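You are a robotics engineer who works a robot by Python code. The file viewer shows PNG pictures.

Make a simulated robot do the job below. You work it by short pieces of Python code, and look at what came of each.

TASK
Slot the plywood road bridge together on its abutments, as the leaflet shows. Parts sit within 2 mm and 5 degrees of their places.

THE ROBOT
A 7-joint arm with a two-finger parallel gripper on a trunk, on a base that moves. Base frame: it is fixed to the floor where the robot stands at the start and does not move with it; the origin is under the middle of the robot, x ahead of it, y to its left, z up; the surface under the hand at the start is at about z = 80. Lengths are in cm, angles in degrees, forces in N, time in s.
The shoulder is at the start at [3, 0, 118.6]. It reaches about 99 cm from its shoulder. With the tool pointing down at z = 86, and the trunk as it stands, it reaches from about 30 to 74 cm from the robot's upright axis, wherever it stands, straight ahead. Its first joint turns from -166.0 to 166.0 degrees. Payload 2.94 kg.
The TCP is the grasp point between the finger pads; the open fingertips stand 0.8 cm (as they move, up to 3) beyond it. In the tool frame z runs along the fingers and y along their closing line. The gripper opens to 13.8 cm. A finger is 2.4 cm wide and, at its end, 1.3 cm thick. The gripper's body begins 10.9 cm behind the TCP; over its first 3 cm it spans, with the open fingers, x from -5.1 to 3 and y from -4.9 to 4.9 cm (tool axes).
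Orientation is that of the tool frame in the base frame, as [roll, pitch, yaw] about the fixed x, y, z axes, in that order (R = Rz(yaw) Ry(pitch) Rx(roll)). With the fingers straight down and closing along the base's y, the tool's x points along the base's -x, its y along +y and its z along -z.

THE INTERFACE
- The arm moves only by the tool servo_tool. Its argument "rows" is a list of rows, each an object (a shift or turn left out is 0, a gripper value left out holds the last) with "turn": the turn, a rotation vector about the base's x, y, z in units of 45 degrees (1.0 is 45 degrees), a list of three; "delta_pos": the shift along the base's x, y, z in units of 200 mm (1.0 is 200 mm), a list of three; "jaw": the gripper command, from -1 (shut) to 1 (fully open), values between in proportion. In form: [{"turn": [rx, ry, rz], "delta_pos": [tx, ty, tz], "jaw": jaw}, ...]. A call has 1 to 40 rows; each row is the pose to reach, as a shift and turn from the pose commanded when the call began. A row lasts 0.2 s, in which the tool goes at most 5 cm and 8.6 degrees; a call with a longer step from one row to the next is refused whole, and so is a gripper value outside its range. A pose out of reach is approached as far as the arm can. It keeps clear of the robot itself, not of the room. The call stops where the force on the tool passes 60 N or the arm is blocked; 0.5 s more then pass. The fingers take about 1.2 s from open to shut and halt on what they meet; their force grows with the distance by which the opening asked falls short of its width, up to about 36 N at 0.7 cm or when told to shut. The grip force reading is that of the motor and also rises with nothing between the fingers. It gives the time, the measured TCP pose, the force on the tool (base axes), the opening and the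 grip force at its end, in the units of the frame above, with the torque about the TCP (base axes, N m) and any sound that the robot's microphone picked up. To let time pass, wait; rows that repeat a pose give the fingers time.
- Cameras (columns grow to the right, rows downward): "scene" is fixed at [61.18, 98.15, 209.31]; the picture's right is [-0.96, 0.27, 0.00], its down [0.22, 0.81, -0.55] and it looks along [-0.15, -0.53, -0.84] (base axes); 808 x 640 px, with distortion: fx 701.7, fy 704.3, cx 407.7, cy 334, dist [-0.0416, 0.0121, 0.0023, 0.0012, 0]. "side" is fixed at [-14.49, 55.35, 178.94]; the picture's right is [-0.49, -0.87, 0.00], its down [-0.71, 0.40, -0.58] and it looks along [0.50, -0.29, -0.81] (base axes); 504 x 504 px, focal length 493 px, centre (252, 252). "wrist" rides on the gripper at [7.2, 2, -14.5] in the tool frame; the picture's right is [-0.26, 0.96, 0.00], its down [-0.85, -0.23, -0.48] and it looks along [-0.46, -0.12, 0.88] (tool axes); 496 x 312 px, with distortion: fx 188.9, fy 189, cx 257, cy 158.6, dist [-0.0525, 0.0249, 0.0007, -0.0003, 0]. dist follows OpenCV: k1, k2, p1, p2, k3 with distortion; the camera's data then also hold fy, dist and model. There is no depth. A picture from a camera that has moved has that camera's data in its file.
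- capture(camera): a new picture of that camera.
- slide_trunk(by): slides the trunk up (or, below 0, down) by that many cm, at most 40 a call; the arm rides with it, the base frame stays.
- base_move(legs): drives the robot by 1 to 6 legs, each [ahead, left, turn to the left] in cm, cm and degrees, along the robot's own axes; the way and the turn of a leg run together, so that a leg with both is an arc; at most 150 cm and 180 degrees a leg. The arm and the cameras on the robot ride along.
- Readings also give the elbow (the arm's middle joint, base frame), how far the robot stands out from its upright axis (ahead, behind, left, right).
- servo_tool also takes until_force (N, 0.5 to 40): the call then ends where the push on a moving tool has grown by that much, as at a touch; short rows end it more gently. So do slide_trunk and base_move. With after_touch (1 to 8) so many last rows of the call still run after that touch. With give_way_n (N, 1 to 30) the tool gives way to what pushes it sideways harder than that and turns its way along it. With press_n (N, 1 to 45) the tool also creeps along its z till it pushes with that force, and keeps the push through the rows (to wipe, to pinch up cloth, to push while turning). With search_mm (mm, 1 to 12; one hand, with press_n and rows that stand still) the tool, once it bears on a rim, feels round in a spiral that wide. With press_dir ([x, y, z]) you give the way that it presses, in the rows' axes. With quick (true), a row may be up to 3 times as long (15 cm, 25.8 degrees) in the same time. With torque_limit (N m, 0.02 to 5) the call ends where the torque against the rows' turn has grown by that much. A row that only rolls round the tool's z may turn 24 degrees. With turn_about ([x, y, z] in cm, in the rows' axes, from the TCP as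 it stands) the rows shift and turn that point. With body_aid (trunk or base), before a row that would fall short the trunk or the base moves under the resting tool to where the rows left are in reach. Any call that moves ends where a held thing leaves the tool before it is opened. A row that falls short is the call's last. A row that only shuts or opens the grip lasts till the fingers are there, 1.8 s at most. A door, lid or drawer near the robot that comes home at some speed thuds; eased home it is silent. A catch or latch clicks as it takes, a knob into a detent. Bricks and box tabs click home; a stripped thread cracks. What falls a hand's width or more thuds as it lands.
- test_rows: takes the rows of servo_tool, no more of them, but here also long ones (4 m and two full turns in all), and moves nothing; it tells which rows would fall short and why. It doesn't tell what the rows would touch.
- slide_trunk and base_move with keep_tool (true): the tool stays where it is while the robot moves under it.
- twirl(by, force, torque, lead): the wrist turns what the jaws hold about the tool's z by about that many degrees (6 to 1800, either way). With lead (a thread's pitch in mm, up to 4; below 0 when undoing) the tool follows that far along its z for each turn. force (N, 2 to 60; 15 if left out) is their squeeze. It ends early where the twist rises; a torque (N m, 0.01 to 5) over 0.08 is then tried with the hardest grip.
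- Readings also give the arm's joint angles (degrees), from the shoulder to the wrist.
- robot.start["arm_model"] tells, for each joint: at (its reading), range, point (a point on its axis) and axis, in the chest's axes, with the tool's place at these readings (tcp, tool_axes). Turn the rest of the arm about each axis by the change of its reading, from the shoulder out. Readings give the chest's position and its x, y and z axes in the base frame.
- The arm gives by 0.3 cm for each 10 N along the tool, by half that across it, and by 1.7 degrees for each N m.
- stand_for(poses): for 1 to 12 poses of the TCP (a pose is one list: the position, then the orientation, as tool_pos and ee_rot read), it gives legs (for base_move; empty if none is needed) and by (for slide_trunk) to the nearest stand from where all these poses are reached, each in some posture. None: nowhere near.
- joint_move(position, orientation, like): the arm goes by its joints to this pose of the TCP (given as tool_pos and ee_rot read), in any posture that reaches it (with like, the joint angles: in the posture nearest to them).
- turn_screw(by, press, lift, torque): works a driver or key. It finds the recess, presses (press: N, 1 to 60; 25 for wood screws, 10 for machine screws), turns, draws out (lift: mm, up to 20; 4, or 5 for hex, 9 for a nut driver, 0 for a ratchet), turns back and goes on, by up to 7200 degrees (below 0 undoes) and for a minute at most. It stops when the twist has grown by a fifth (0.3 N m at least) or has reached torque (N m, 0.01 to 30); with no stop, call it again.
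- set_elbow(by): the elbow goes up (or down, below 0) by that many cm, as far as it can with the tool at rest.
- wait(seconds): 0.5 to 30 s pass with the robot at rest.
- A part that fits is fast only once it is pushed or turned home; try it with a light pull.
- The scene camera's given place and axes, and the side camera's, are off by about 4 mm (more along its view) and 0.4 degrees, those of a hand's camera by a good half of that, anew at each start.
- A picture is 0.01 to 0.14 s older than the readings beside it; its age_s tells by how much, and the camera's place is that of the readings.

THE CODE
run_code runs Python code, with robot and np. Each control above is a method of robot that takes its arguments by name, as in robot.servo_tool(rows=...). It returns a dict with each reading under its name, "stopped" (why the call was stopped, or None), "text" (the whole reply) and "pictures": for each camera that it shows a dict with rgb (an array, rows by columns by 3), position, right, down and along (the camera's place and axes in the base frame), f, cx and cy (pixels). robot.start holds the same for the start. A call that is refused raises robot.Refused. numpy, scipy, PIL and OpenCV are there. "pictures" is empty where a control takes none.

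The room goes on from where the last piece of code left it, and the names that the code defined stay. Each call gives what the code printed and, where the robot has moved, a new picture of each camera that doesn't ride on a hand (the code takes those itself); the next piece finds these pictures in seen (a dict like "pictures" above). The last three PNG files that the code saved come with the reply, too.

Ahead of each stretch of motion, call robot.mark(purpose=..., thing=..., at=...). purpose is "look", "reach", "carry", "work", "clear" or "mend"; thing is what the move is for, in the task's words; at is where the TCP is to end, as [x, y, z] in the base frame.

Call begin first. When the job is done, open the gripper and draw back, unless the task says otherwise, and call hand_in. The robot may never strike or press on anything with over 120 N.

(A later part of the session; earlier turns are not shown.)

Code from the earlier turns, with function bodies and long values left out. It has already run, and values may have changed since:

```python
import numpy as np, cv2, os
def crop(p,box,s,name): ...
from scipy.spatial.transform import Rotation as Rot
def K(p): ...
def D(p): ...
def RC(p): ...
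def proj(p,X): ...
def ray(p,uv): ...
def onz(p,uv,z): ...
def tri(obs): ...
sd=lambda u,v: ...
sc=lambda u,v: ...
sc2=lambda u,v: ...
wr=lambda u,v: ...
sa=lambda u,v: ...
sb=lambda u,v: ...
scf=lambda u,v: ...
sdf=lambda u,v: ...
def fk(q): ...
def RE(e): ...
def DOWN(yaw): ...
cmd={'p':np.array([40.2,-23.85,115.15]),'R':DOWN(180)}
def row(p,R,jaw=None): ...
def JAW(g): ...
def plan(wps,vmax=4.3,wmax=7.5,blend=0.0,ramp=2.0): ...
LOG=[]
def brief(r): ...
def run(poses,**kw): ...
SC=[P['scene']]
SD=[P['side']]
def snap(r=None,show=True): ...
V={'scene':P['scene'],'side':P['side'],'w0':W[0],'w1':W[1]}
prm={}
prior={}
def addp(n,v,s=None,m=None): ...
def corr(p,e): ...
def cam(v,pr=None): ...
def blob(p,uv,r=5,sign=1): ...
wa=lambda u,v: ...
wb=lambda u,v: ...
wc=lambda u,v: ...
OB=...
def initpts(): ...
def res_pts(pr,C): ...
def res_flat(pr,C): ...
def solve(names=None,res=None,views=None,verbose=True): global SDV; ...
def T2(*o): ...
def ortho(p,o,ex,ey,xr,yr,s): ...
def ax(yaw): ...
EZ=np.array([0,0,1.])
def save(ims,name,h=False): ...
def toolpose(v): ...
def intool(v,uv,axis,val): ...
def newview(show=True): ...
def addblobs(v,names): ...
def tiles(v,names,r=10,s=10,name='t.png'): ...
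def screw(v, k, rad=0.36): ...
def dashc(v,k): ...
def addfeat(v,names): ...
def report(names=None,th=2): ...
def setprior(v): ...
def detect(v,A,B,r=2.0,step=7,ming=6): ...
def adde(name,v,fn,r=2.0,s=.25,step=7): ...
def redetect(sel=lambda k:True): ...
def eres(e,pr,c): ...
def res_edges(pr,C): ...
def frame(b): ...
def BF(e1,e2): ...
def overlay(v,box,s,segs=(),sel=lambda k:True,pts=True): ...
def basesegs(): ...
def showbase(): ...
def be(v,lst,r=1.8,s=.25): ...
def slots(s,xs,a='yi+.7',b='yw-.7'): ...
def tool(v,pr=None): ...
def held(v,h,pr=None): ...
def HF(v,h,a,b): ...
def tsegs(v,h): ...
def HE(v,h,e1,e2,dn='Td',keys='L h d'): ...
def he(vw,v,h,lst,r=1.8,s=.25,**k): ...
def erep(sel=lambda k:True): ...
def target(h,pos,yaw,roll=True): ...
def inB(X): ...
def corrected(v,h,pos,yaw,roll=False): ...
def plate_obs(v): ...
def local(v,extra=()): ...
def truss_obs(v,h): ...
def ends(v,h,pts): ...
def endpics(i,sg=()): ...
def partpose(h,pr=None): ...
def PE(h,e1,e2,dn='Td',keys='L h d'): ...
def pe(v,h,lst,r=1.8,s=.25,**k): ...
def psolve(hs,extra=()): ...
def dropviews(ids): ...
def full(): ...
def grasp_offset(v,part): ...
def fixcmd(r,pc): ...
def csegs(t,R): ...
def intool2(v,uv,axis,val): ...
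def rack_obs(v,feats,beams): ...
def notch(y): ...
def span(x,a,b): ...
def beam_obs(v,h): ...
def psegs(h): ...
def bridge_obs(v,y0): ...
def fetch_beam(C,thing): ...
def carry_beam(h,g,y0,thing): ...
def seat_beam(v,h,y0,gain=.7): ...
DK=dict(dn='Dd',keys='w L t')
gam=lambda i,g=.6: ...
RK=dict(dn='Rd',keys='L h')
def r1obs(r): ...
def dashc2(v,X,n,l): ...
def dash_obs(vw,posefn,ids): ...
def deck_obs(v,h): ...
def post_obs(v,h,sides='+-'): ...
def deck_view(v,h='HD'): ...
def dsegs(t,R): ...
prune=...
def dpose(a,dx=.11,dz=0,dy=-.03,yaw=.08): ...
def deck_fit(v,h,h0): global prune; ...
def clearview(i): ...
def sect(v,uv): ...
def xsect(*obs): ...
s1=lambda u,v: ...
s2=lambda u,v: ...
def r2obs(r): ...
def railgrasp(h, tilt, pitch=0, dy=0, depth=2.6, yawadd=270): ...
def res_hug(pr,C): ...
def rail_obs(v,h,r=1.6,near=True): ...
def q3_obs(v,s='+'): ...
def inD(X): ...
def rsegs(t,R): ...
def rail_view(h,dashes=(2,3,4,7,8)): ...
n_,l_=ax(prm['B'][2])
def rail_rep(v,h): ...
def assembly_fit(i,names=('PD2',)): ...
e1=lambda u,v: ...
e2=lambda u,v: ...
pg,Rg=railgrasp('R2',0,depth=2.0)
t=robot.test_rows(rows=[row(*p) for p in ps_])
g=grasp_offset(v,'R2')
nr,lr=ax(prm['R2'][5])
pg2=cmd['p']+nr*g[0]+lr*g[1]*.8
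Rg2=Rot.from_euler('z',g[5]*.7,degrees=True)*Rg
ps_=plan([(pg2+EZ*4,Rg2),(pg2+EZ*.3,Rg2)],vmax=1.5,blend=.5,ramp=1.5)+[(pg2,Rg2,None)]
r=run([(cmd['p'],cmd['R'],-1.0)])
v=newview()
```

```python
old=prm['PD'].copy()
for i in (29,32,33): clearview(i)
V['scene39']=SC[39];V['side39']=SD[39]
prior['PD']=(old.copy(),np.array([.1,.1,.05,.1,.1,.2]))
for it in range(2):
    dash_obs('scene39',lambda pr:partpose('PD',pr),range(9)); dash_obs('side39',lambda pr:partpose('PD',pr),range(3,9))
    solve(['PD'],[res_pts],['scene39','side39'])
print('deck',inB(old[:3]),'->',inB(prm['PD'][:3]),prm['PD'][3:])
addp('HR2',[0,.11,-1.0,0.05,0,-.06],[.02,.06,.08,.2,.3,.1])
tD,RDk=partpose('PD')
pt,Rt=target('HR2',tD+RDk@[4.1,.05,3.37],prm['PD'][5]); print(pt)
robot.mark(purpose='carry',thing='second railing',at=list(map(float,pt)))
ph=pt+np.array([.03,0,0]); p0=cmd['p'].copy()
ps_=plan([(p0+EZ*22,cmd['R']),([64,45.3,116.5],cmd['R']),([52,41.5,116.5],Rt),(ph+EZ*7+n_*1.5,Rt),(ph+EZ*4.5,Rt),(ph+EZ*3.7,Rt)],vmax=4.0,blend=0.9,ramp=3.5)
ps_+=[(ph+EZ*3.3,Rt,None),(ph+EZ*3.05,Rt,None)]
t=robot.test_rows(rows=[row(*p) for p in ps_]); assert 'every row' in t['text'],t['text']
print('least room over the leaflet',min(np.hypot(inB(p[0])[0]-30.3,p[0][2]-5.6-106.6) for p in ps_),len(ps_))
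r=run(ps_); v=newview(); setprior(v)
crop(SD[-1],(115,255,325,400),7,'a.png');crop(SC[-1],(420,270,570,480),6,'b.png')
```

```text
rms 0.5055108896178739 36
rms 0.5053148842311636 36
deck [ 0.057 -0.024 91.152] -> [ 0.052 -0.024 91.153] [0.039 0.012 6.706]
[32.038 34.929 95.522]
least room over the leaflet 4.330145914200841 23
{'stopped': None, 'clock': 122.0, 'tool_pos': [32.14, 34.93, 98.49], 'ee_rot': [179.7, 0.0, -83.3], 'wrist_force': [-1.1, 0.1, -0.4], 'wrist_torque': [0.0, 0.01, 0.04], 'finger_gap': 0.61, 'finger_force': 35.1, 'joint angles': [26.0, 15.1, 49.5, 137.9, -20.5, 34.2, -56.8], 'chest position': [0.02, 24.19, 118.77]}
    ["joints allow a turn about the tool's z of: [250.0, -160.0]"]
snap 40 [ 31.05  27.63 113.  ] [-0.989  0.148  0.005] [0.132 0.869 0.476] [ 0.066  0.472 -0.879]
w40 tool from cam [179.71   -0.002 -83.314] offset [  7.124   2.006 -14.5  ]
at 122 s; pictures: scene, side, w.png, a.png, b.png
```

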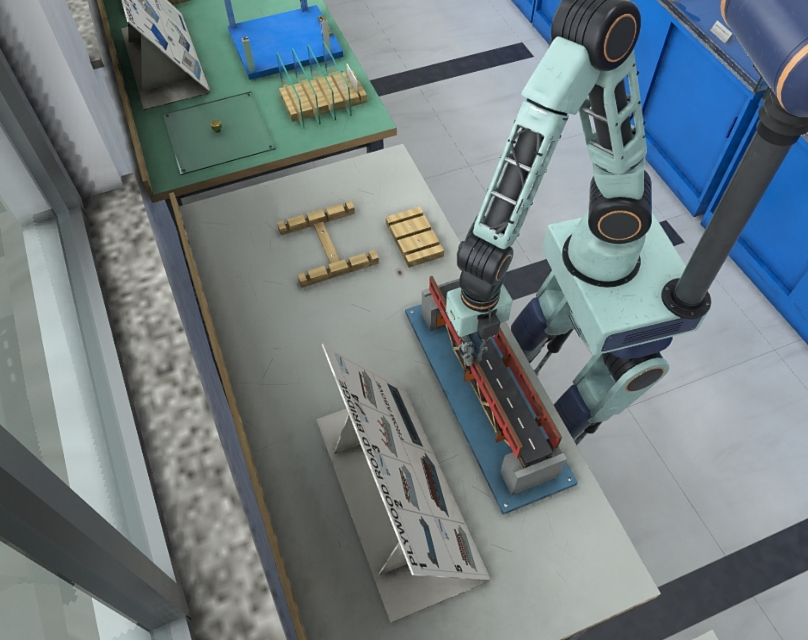

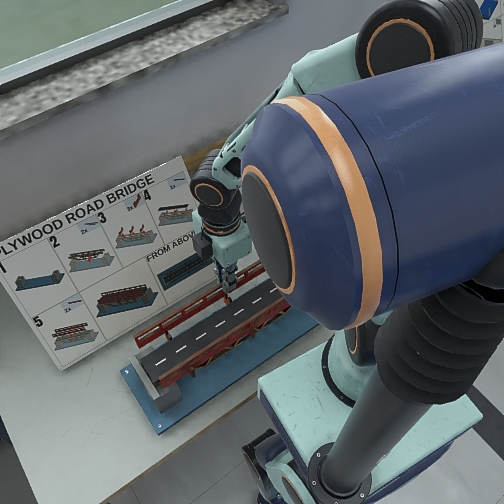

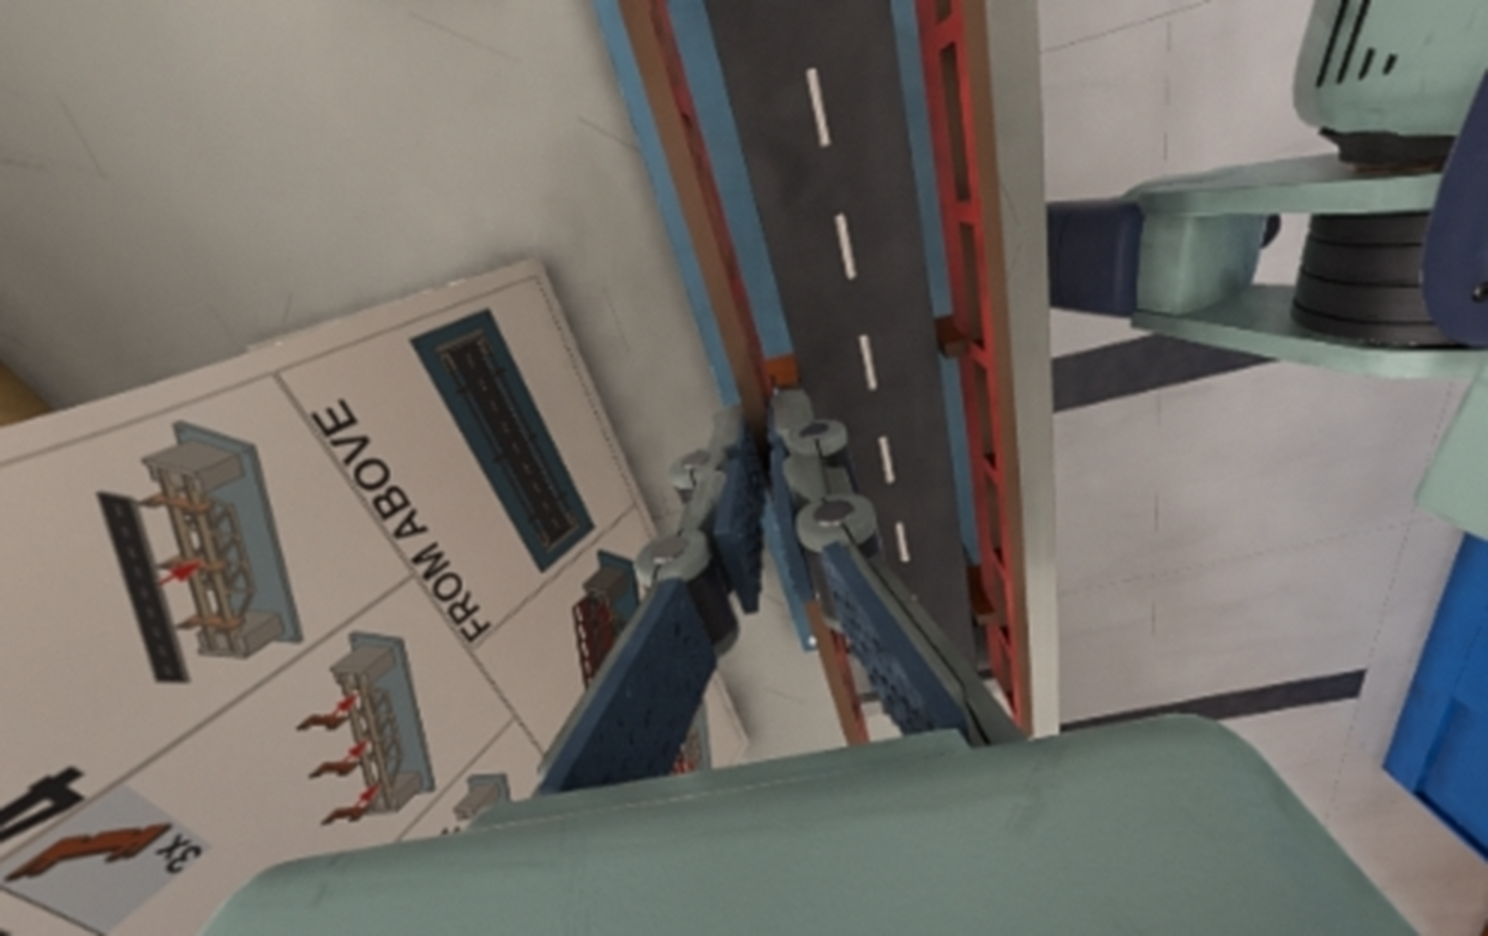

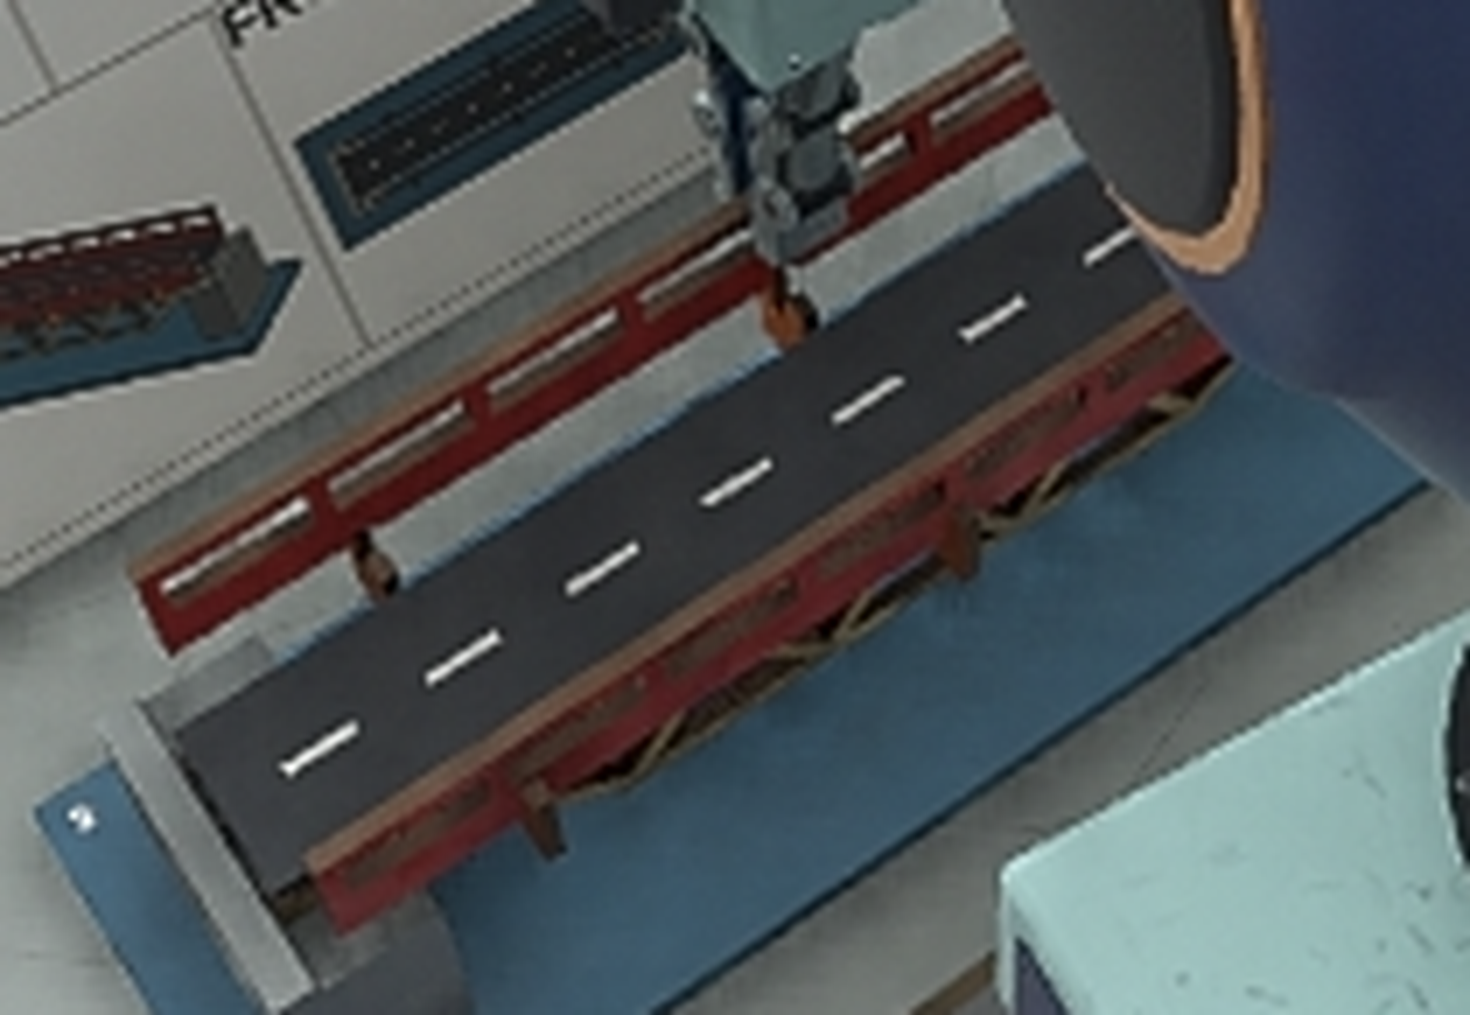

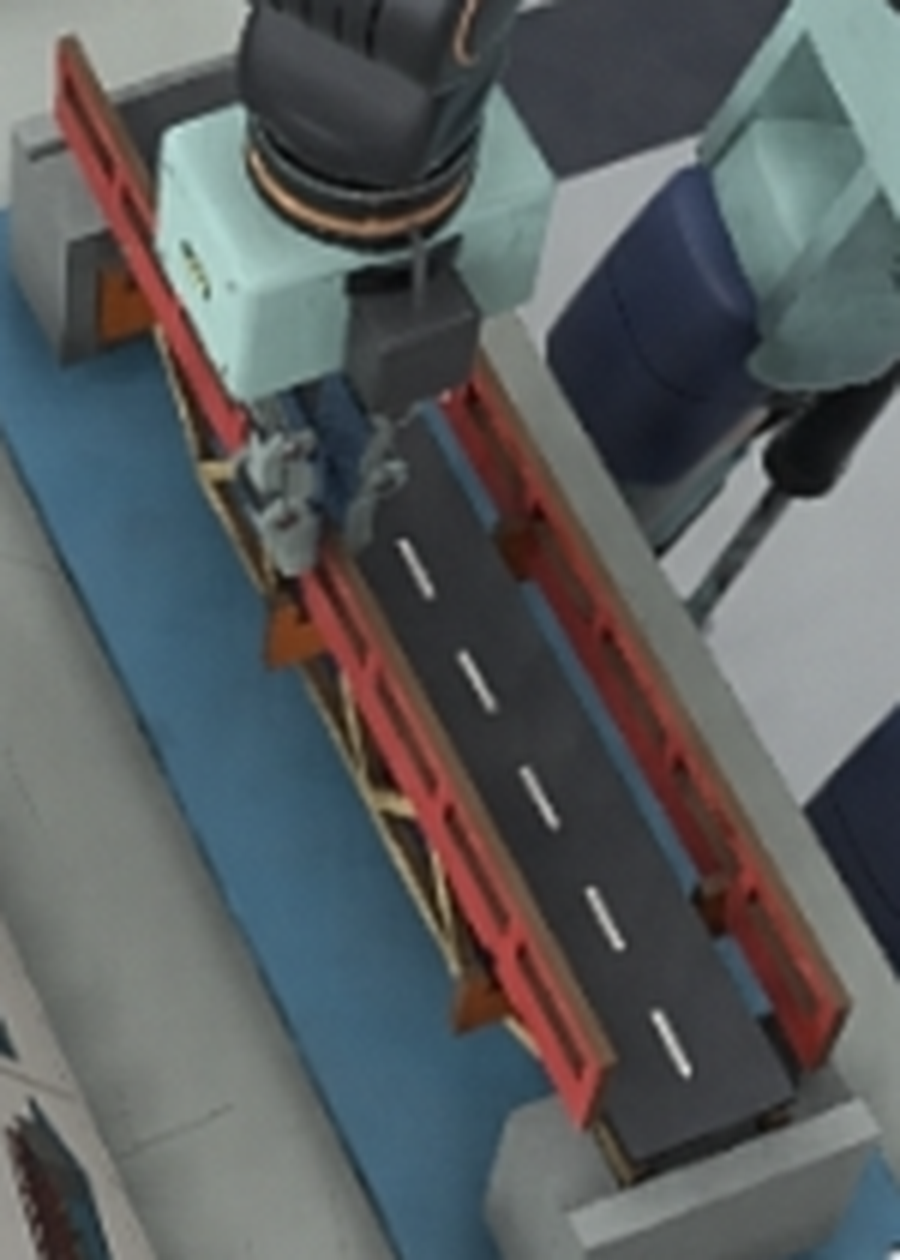

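```python
addp('PR1',[*(tD+RDk@[-4.12,.05,3.37]),0,0,prm['PD'][5]],[.2,.2,.2,.3,2,.3])
def rail2_obs(v,h,r=1.5):
    i=int(v[1:]); V[f'scene{i}']=SC[i];V[f'side{i}']=SD[i]
    he(v,v,h,[('.3,-11,0','.3,-2.5,0'),('.3,6.5,0','.3,12.5,0'),('-.3,-11,-h','-.3,-2,-h')],r,**RK)
    he(f'side{i}',v,h,[('.3,3,0','.3,19.5,0'),('.3,L,-.3','.3,L,-4'),('-.3,2,-h','-.3,13,-h'),('-.3,-2,-h','-.3,-8,-h'),('.3,-4,0','.3,-8,0')],r,**RK)
    he(f'scene{i}',v,h,[('.3,-19.5,-h','.3,-15,-h'),('-.3,4,0','-.3,19.5,0'),('-.3,-19.5,0','-.3,-14,0'),('.3,-L,-1','.3,-L,-4'),('-.3,L,-.5','-.3,L,-4'),('.2,-L,0','-.2,-L,0')],r,**RK)
def far_view(v,h,free=(),dashes=(2,3,4,5,6)):
    prior[v]=(prior[v][0],np.array([.08]*3+[.08]*3))
    for it in range(2):
        dash_obs(v,lambda pr:partpose('PD',pr),dashes)
        pe(v,'PD',[('w,-10,0','w,-2,0'),('-w,-10,0','-w,-2,0'),('-w,2,0','-w,10,0')],1.5,**DK)
        be(v,[('pw,-11,pz','pw,0,pz')],1.5)
        rail2_obs(v,h); local(v,free)
    prune(.7); local(v,free)
v='w40'; far_view(v,'HR2',['HR2'])
def pr1_obs(v,r):
    pe(v,'PR1',[('-.3,-9,0','-.3,17,0'),('.3,-10,-h','.3,-1.5,-h'),('.3,2.5,-h','.3,11,-h')],r,**RK)
    pe('scene39','PR1',[('-.3,-19,0','-.3,19,0'),('-.3,L,-.5','-.3,L,-4'),('.2,-L,0','-.2,-L,0'),('.3,2,-h','.3,11,-h'),('.3,-12,-h','.3,-3,-h')],r,**RK)
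    pe('side39','PR1',[('.3,-8,0','.3,19.5,0'),('.3,L,-.3','.3,L,-2')],r,**RK)
for r_ in (2,1.3): pr1_obs(v,r_); psolve(['PR1'])
for h in ['Q1','Q2','Q3']: prior[h]=(prm[h].copy(),np.array([.08,.04,.03,.1,.7,.3]))
full(); rail_rep(v,'HR2'); print('deck',inB(prm['PD'][:3]),prm['PD'][3:],'B',prm['B']); t,R=partpose('PR1'); print('rail1',inB(t),prm['PR1'][3:],[inD(t+R@[0,y,-3.3]) for y in (14,0,-14)])
erep(lambda k:k[1][-2:] in('40','39'))
t2,R2=held(v,'HR2')
save([gam(ortho(cam('w40'),t2-R2[:,0]*.3,R2[:,1],R2[:,2],(-12,8),(-3,0),75),.8),gam(ortho(cam('side40'),t2-R2[:,0]*.3,R2[:,1],R2[:,2],(-12,8),(-3,0),75),.8),gam(ortho(cam('w40'),t+R[:,0]*.3,R[:,1],R[:,2],(-12,8),(-3,0),75),.8),gam(ortho(cam('w9'),partpose('R1')[0]-partpose('R1')[1][:,0]*.3,partpose('R1')[1][:,1],EZ,(-12,8),(-3,0),75),.8)],'a.png')
```

```text
rms 0.295711948606617 147
rms 0.39750075025870113 146
rms 0.2949908999908068 145
rms 0.13365472893886773 114
rms 0.13514316619885666 118
rms 0.32699868349166333 2273
[-0.011  0.183 -0.984  0.136 -0.069 -0.045]
rail in deck frame [ 4.109 14.088  1.763] [4.111 0.088 1.748] [  4.113 -13.912   1.733]
beams [-0.003 14.059 -0.652] [-0.001  0.035 -0.648] [  0.001 -13.994  -0.638]
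tool [32.101 34.915 98.501] [179.689  -0.034 -83.258] cmd [32.068 34.929 98.572] [180.     -0.05  -83.234]
deck [ 0.057 -0.014 91.17 ] [0.042 0.005 6.687] B [27.912 34.543  6.605]
rail1 [-4.04   0.079 94.665] [0.055 0.059 6.735] [array([-4.112, 14.103,  0.197]), array([-4.1  ,  0.103,  0.194]), array([ -4.088, -13.897,   0.191])]
('PD:w,-10,0|w,-2,0', 'w40') 11 0.01 0.06
('PD:-w,-10,0|-w,-2,0', 'w40') 12 -0.07 0.07
('PD:-w,2,0|-w,10,0', 'w40') 7 -0.09 0.05
('B:pw,-11,pz|pw,0,pz', 'w40') 11 0.01 0.09
('HR2:.3,-11,0|.3,-2.5,0', 'w40') 17 0.04 0.05
('HR2:.3,6.5,0|.3,12.5,0', 'w40') 5 0.05 0.04
('HR2:-.3,-11,-h|-.3,-2,-h', 'w40') 14 0.02 0.07
('HR2:.3,3,0|.3,19.5,0', 'side40') 10 0.02 0.08
('HR2:.3,L,-.3|.3,L,-4', 'side40') 1 -0.15 0.0
('HR2:-.3,2,-h|-.3,13,-h', 'side40') 8 -0.05 0.02
('HR2:-.3,-2,-h|-.3,-8,-h', 'side40') 4 0.1 0.04
('HR2:.3,-4,0|.3,-8,0', 'side40') 3 0.02 0.02
('HR2:.3,-19.5,-h|.3,-15,-h', 'scene40') 3 0.04 0.04
('HR2:-.3,4,0|-.3,19.5,0', 'scene40') 12 0.02 0.05
('HR2:-.3,-19.5,0|-.3,-14,0', 'scene40') 3 -0.06 0.13
('HR2:.3,-L,-1|.3,-L,-4', 'scene40') 1 0.02 0.0
('HR2:-.3,L,-.5|-.3,L,-4', 'scene40') 0 nan nan
('HR2:.2,-L,0|-.2,-L,0', 'scene40') 1 -0.11 0.0
('PR1:-.3,-9,0|-.3,17,0', 'w40') 31 0.0 0.08
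('PR1:.3,-10,-h|.3,-1.5,-h', 'w40') 12 -0.02 0.07
('PR1:.3,2.5,-h|.3,11,-h', 'w40') 7 -0.0 0.06
('PR1:-.3,-19,0|-.3,19,0', 'scene39') 26 0.01 0.04
('PR1:-.3,L,-.5|-.3,L,-4', 'scene39') 1 0.01 0.0
('PR1:.2,-L,0|-.2,-L,0', 'scene39') 1 -0.05 0.0
('PR1:.3,2,-h|.3,11,-h', 'scene39') 6 -0.01 0.03
('PR1:.3,-12,-h|.3,-3,-h', 'scene39') 6 0.05 0.04
('PR1:.3,-8,0|.3,19.5,0', 'side39') 21 -0.03 0.08
('PR1:.3,L,-.3|.3,L,-2', 'side39') 1 0.02 0.0
at 122 s; pictures: a.png
```

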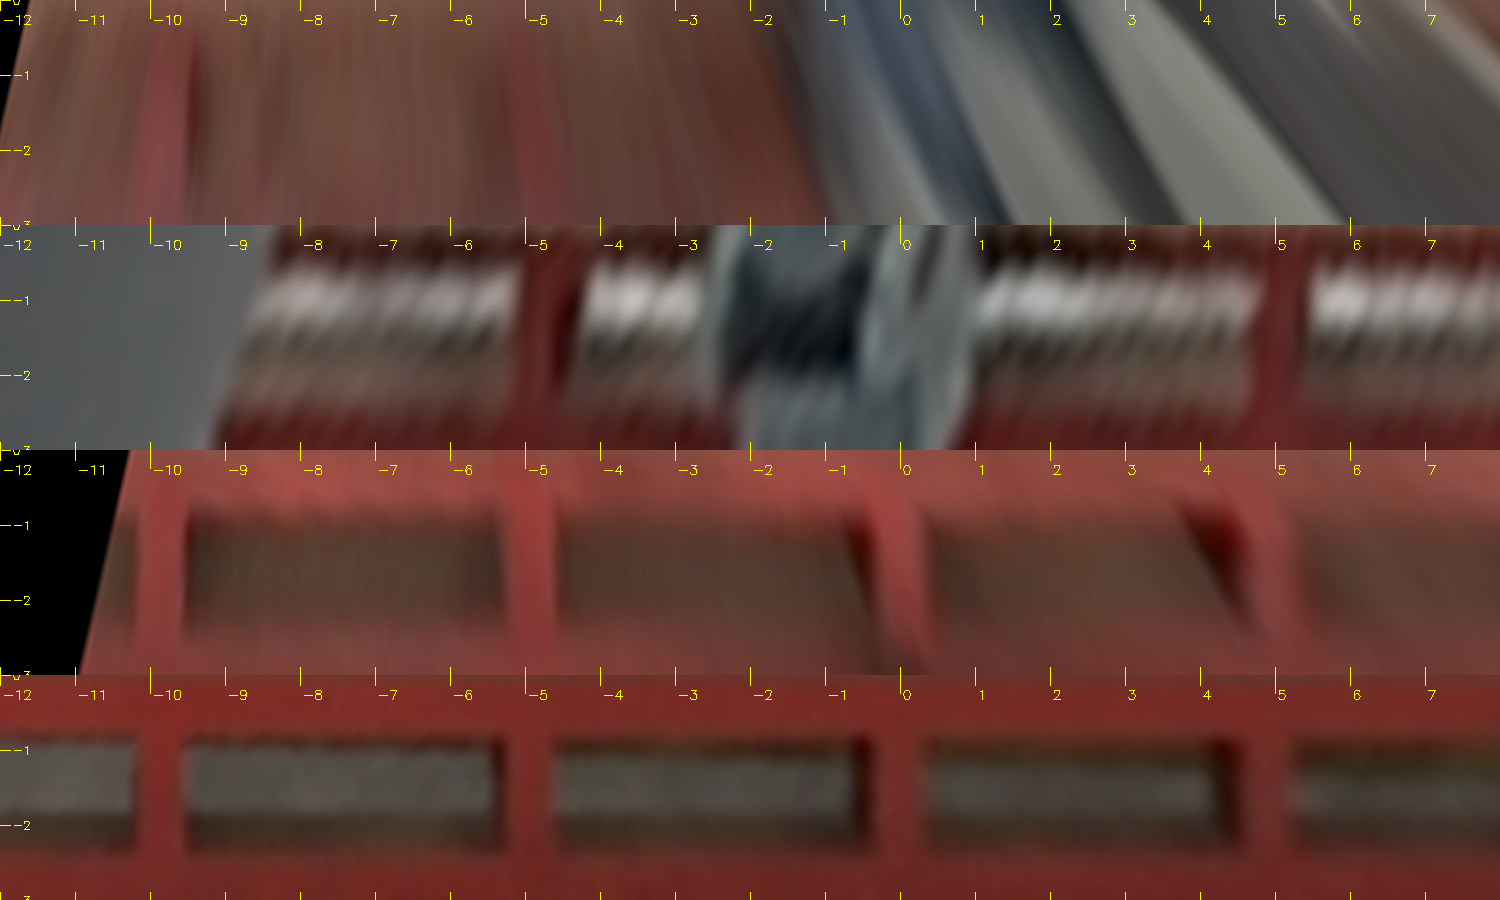

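```python
pc=cmd['p']-l_*.03; Rc=cmd['R']
r=run([(pc-EZ*z,Rc,None) for z in [.25,.5,.75]],until_force=2.5); fixcmd(r,pc)
v=newview(False); setprior(v); far_view(v,'HR2'); rail_rep(v,'HR2')
```

```text
{'stopped': None, 'clock': 123.1, 'tool_pos': [32.12, 34.88, 97.73], 'ee_rot': [179.7, -0.1, -83.2], 'wrist_force': [0.6, -0.3, -0.4], 'wrist_torque': [-0.02, -0.03, 0.02], 'finger_gap': 0.61, 'finger_force': 35.6, 'joint angles': [24.3, 16.5, 47.9, 138.1, -22.7, 33.1, -54.8], 'chest position': [0.01, 24.19, 118.77]}
    ["joints allow a turn about the tool's z of: [250.0, -160.0]"]
snap 41 [ 31.12  27.6  112.38] [-0.989  0.145  0.006] [0.131 0.871 0.473] [ 0.064  0.469 -0.881]
w41 tool from cam [179.603  -0.202 -83.163] offset [  7.161   1.961 -14.612]
rms 0.34419160245955366 144
rms 0.3498632514057282 144
rms 0.349863250021697 144
[-0.011  0.183 -0.984  0.136 -0.069 -0.045]
rail in deck frame [ 4.14  14.129  0.937] [4.158 0.129 0.946] [  4.177 -13.871   0.954]
beams [-0.003 14.059 -0.652] [-0.001  0.035 -0.648] [  0.001 -13.994  -0.638]
tool [32.145 34.972 97.699] [179.659  -0.129 -83.192] cmd [32.071 34.899 97.822] [180.     -0.05  -83.234]
at 123 s; pictures: scene, side
```

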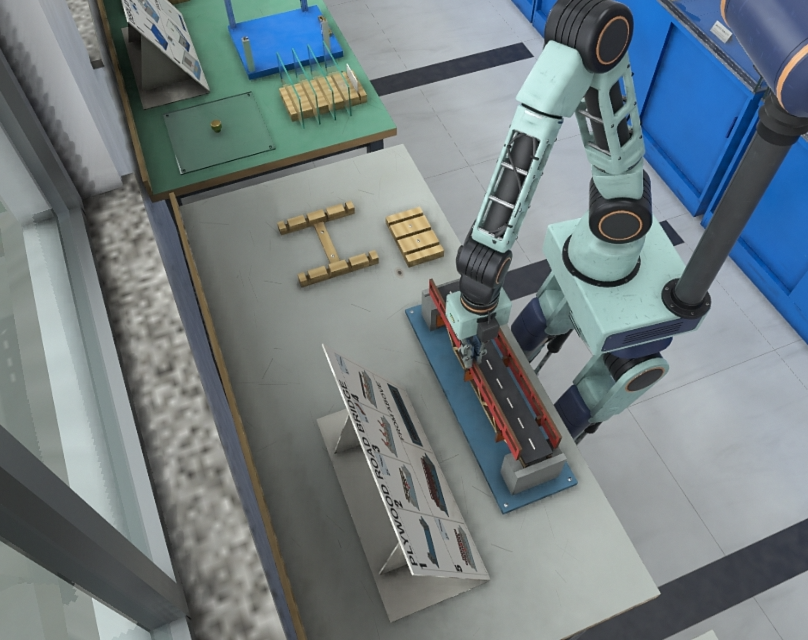

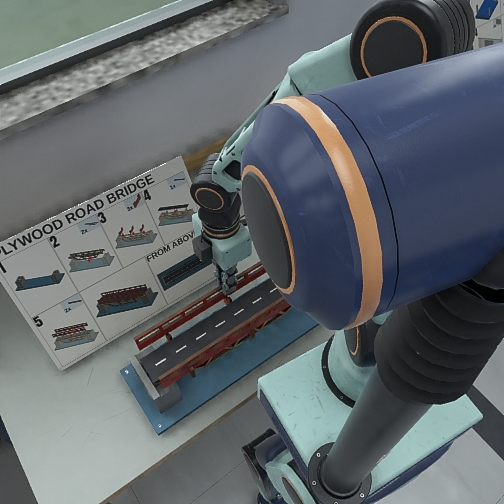

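```python
pc=cmd['p']-n_*.055-l_*.085; Rc=Rot.from_euler('z',-.05,degrees=True)*cmd['R']
r=run([(pc-EZ*z,Rc,None) for z in [.08,.28,.5,.75,1,1.25,1.5,1.75,2,2.2,2.4,2.6,2.75]],until_force=4); fixcmd(r,pc)
addp('HRx',prm['HR2'],[.02,.03,.05,2,.5,.1])
v=newview(); setprior(v); far_view(v,'HRx',['HRx']); rail_rep(v,'HRx')
endpics(int(v[1:]))
```

```text
{'stopped': "stopped in row 11: the force on the tool changed by as much as was asked; the commanded pose now lies on the row's line, as far along as the tool got", 'clock': 125.8, 'tool_pos': [31.97, 34.92, 95.61], 'ee_rot': [179.7, 0.0, -83.3], 'wrist_force': [0.4, -0.6, 1.7], 'wrist_torque': [-0.01, -0.03, 0.05], 'finger_gap': 0.61, 'finger_force': 35.3, 'joint angles': [20.2, 19.8, 43.7, 138.9, -28.0, 29.8, -50.1], 'chest position': [0.0, 24.19, 118.76]}
    ["joints allow a turn about the tool's z of: [310.0, -160.0]", "stopped in row 11: the force on the tool changed by as much as was asked; the commanded pose now lies on the row's line, as far along as the tool got"]
snap 42 [ 31.08  27.48 110.27] [-0.989  0.147  0.005] [0.132 0.871 0.473] [ 0.065  0.469 -0.881]
w42 tool from cam [179.646  -0.183 -83.263] offset [  7.331   1.847 -14.625]
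rms 0.47390279042163697 152
rms 0.4559394648483387 152
rms 0.3158254466724457 149
[-0.014  0.201 -1.002  0.15  -0.169 -0.039]
rail in deck frame [ 4.084 14.047 -1.087] [ 4.082  0.047 -1.091] [  4.081 -13.953  -1.094]
beams [-0.003 14.059 -0.652] [-0.001  0.035 -0.648] [  0.001 -13.994  -0.638]
tool [32.074 34.86  95.681] [179.682  -0.092 -83.281] cmd [32.026 34.809 95.61 ] [180.     -0.05  -83.284]
at 126 s; pictures: scene, side, w.png, c.png
```

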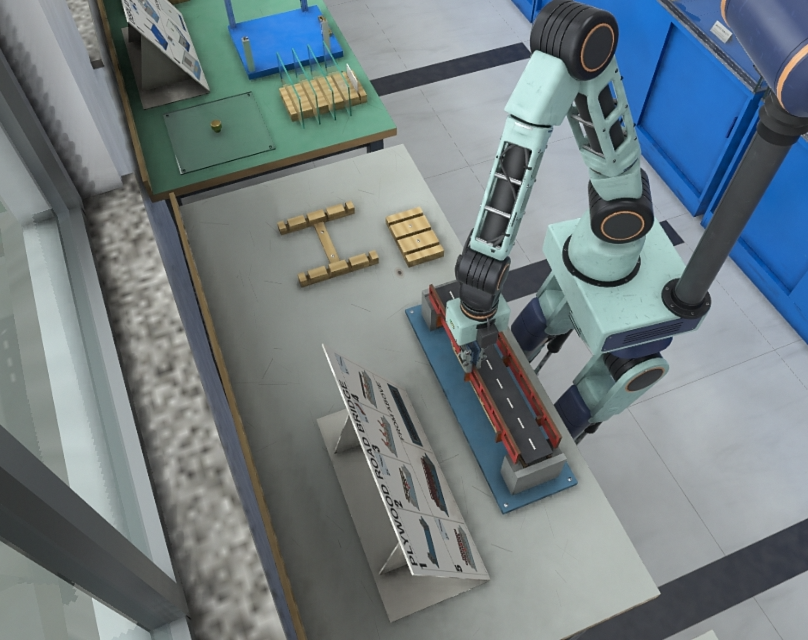

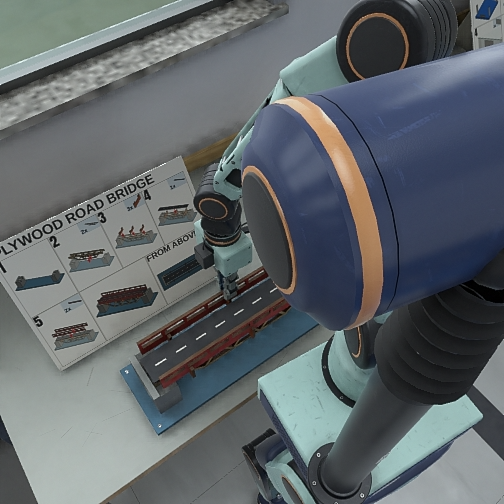

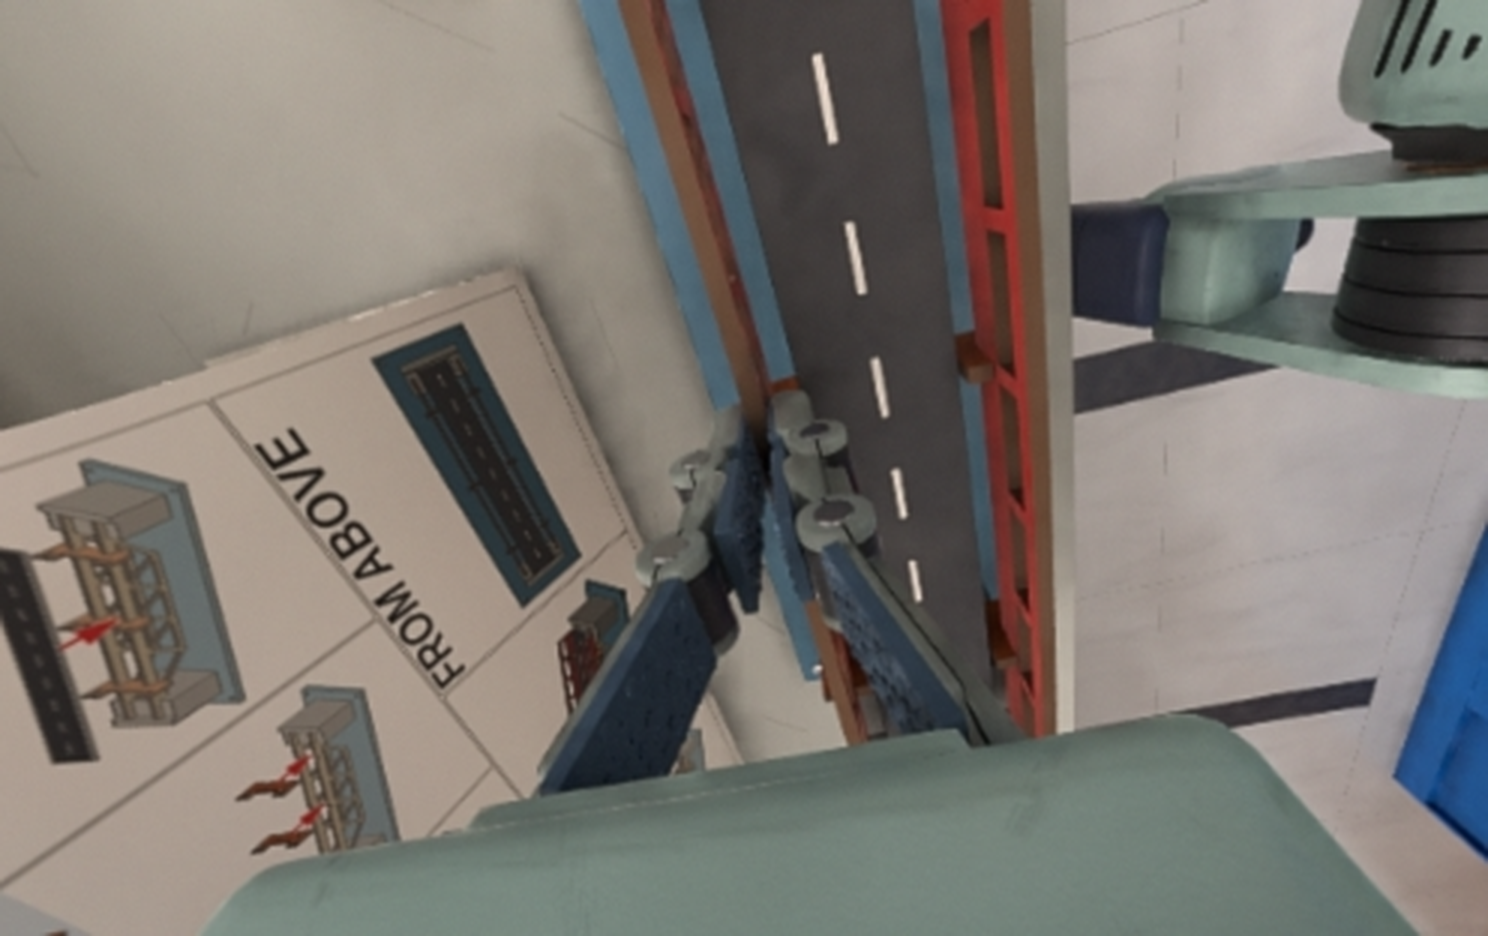

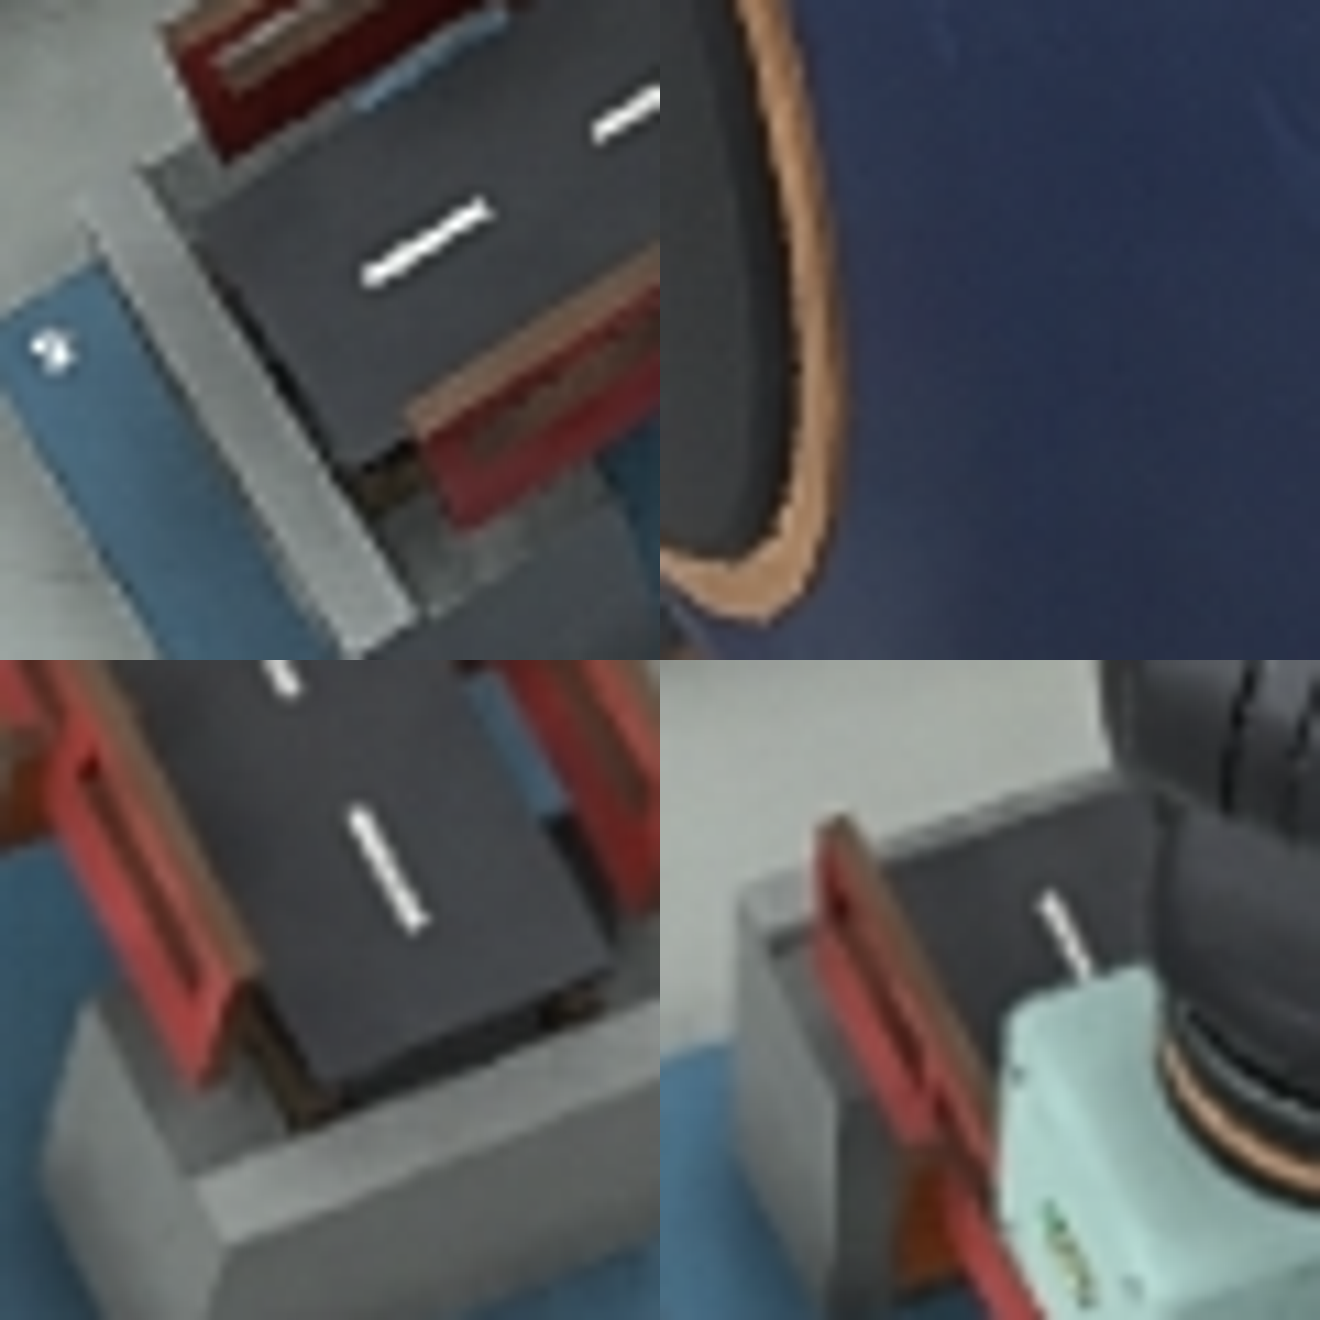

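```python
import inspect
print(cmd['p'], cmd['jaw'])
from PIL import Image
for c in ('scene','wrist'):
    p=robot.capture(camera=c)
    pic=p['pictures'][c]
    im=Image.fromarray(pic['rgb'])
    if c=='wrist': im=im.resize((im.width*2,im.height*2),Image.LANCZOS)
    im.save(f'now_{c}.png')
print(p['text'])
```

```text
[32.026 34.809 95.61 ] -1.0
taken
at 126 s; pictures: now_scene.png, now_wrist.png
```

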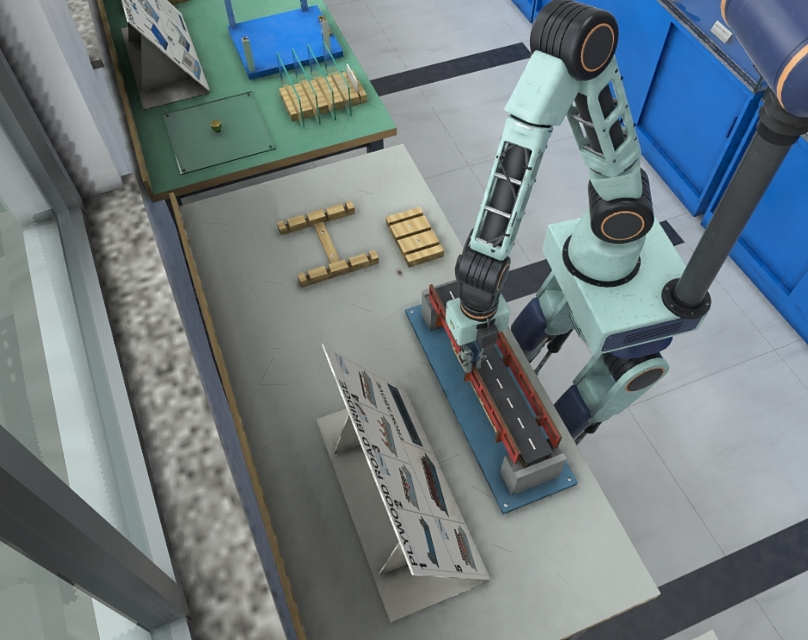

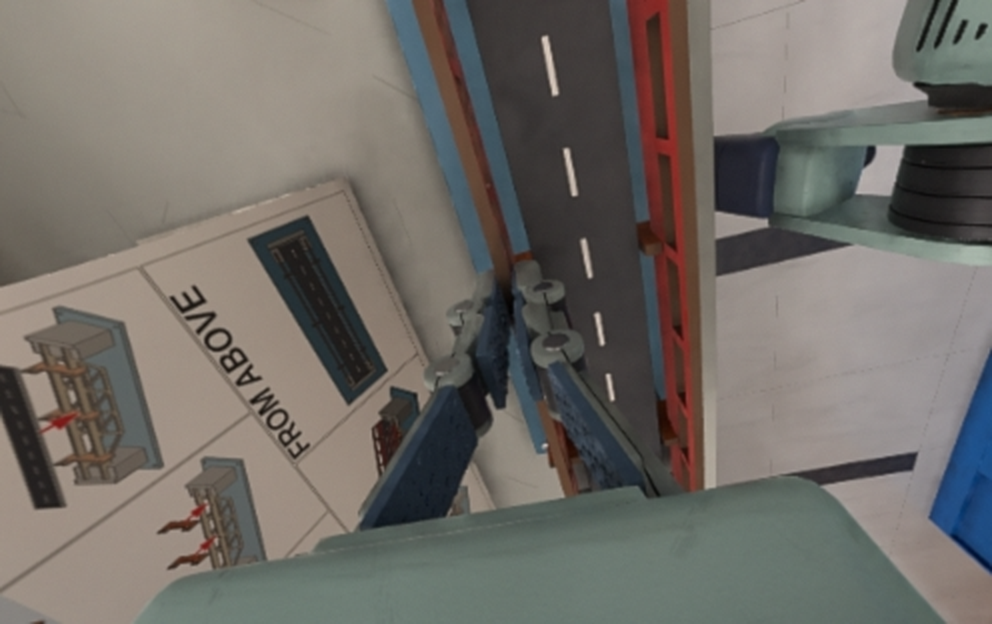

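```python
end=np.array([38,17,112.])
robot.mark(purpose='clear',thing='second railing',at=list(end))
r=run([(cmd['p'],cmd['R'],JAW(2.4))])
print(r['text'])
if not r['stopped'] and r.get('opening',r.get('gap',2.4))>1.5:
    ps=plan([(cmd['p']+EZ*8,cmd['R'],JAW(2.4)),(end,cmd['R'],JAW(9))],blend=0.9)
    r=run(ps)
    print(r['text'])
    p=robot.capture(camera='wrist'); Wf=p['pictures']['wrist']
    im=Image.fromarray(Wf['rgb']); im.resize((im.width*3,im.height*3),Image.LANCZOS).save('fin_wrist.png')
```

```text
{'stopped': None, 'clock': 126.4, 'tool_pos': [31.96, 34.92, 95.61], 'ee_rot': [179.7, 0.0, -83.3], 'wrist_force': [0.2, -0.4, 0.1], 'wrist_torque': [0.0, -0.01, 0.0], 'finger_gap': 2.41, 'finger_force': 0.1, 'joint angles': [20.2, 19.8, 43.7, 138.9, -28.0, 29.8, -50.1], 'chest position': [0.01, 24.19, 118.76]}
    ['mean force: [0.28, -0.24, 0.25]', "joints allow a turn about the tool's z of: [310.0, -160.0]"]
clock: 126.4
tool_pos: [31.96, 34.92, 95.61]
ee_rot: [179.7, 0.0, -83.3]
wrist_force: [0.2, -0.4, 0.1]
mean force: [0.28, -0.24, 0.25]
wrist_torque: [0.0, -0.01, 0.0]
finger_gap: 2.41
finger_force: 0.1
joint angles: [20.2, 19.8, 43.7, 138.9, -28.0, 29.8, -50.1]
elbow: [17.55, 21.42, 151.74]
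joints allow a turn about the tool's z of: [310.0, -160.0]
trunk travel left (down, up): [-40.8, 4.5]
robot x, y, heading: [-0.05, 24.58, 0.3]
stands out: [37.6, 28.3, 28.3, 28.3]
chest position: [0.01, 24.19, 118.76]
chest axes: [[1.0, 0.0016, 0.0], [-0.0016, 1.0, 0.0], [0.0, 0.0, 1.0]]
{'stopped': None, 'clock': 128.7, 'tool_pos': [37.98, 16.92, 111.96], 'ee_rot': [179.7, -0.1, -83.1], 'wrist_force': [-0.4, 0.6, -0.7], 'wrist_torque': [-0.01, 0.01, 0.0], 'finger_gap': 9.01, 'finger_force': 0.1, 'joint angles': [50.9, 1.9, 39.8, 120.1, -1.6, 58.7, -107.1], 'chest position': [0.0, 24.2, 118.76]}
    ["joints allow a turn about the tool's z of: [280.0, -60.0]"]
clock: 128.7
tool_pos: [37.98, 16.92, 111.96]
ee_rot: [179.7, -0.1, -83.1]
wrist_force: [-0.4, 0.6, -0.7]
wrist_torque: [-0.01, 0.01, 0.0]
finger_gap: 9.01
finger_force: 0.1
joint angles: [50.9, 1.9, 39.8, 120.1, -1.6, 58.7, -107.1]
elbow: [7.3, 22.53, 154.65]
joints allow a turn about the tool's z of: [280.0, -60.0]
trunk travel left (down, up): [-40.8, 4.5]
robot x, y, heading: [-0.05, 24.58, 0.3]
stands out: [44.9, 28.3, 28.3, 28.3]
chest position: [0.0, 24.2, 118.76]
chest axes: [[1.0, 0.0016, 0.0001], [-0.0016, 1.0, -0.0001], [-0.0001, 0.0001, 1.0]]
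at 129 s; pictures: scene, side, fin_wrist.png
```

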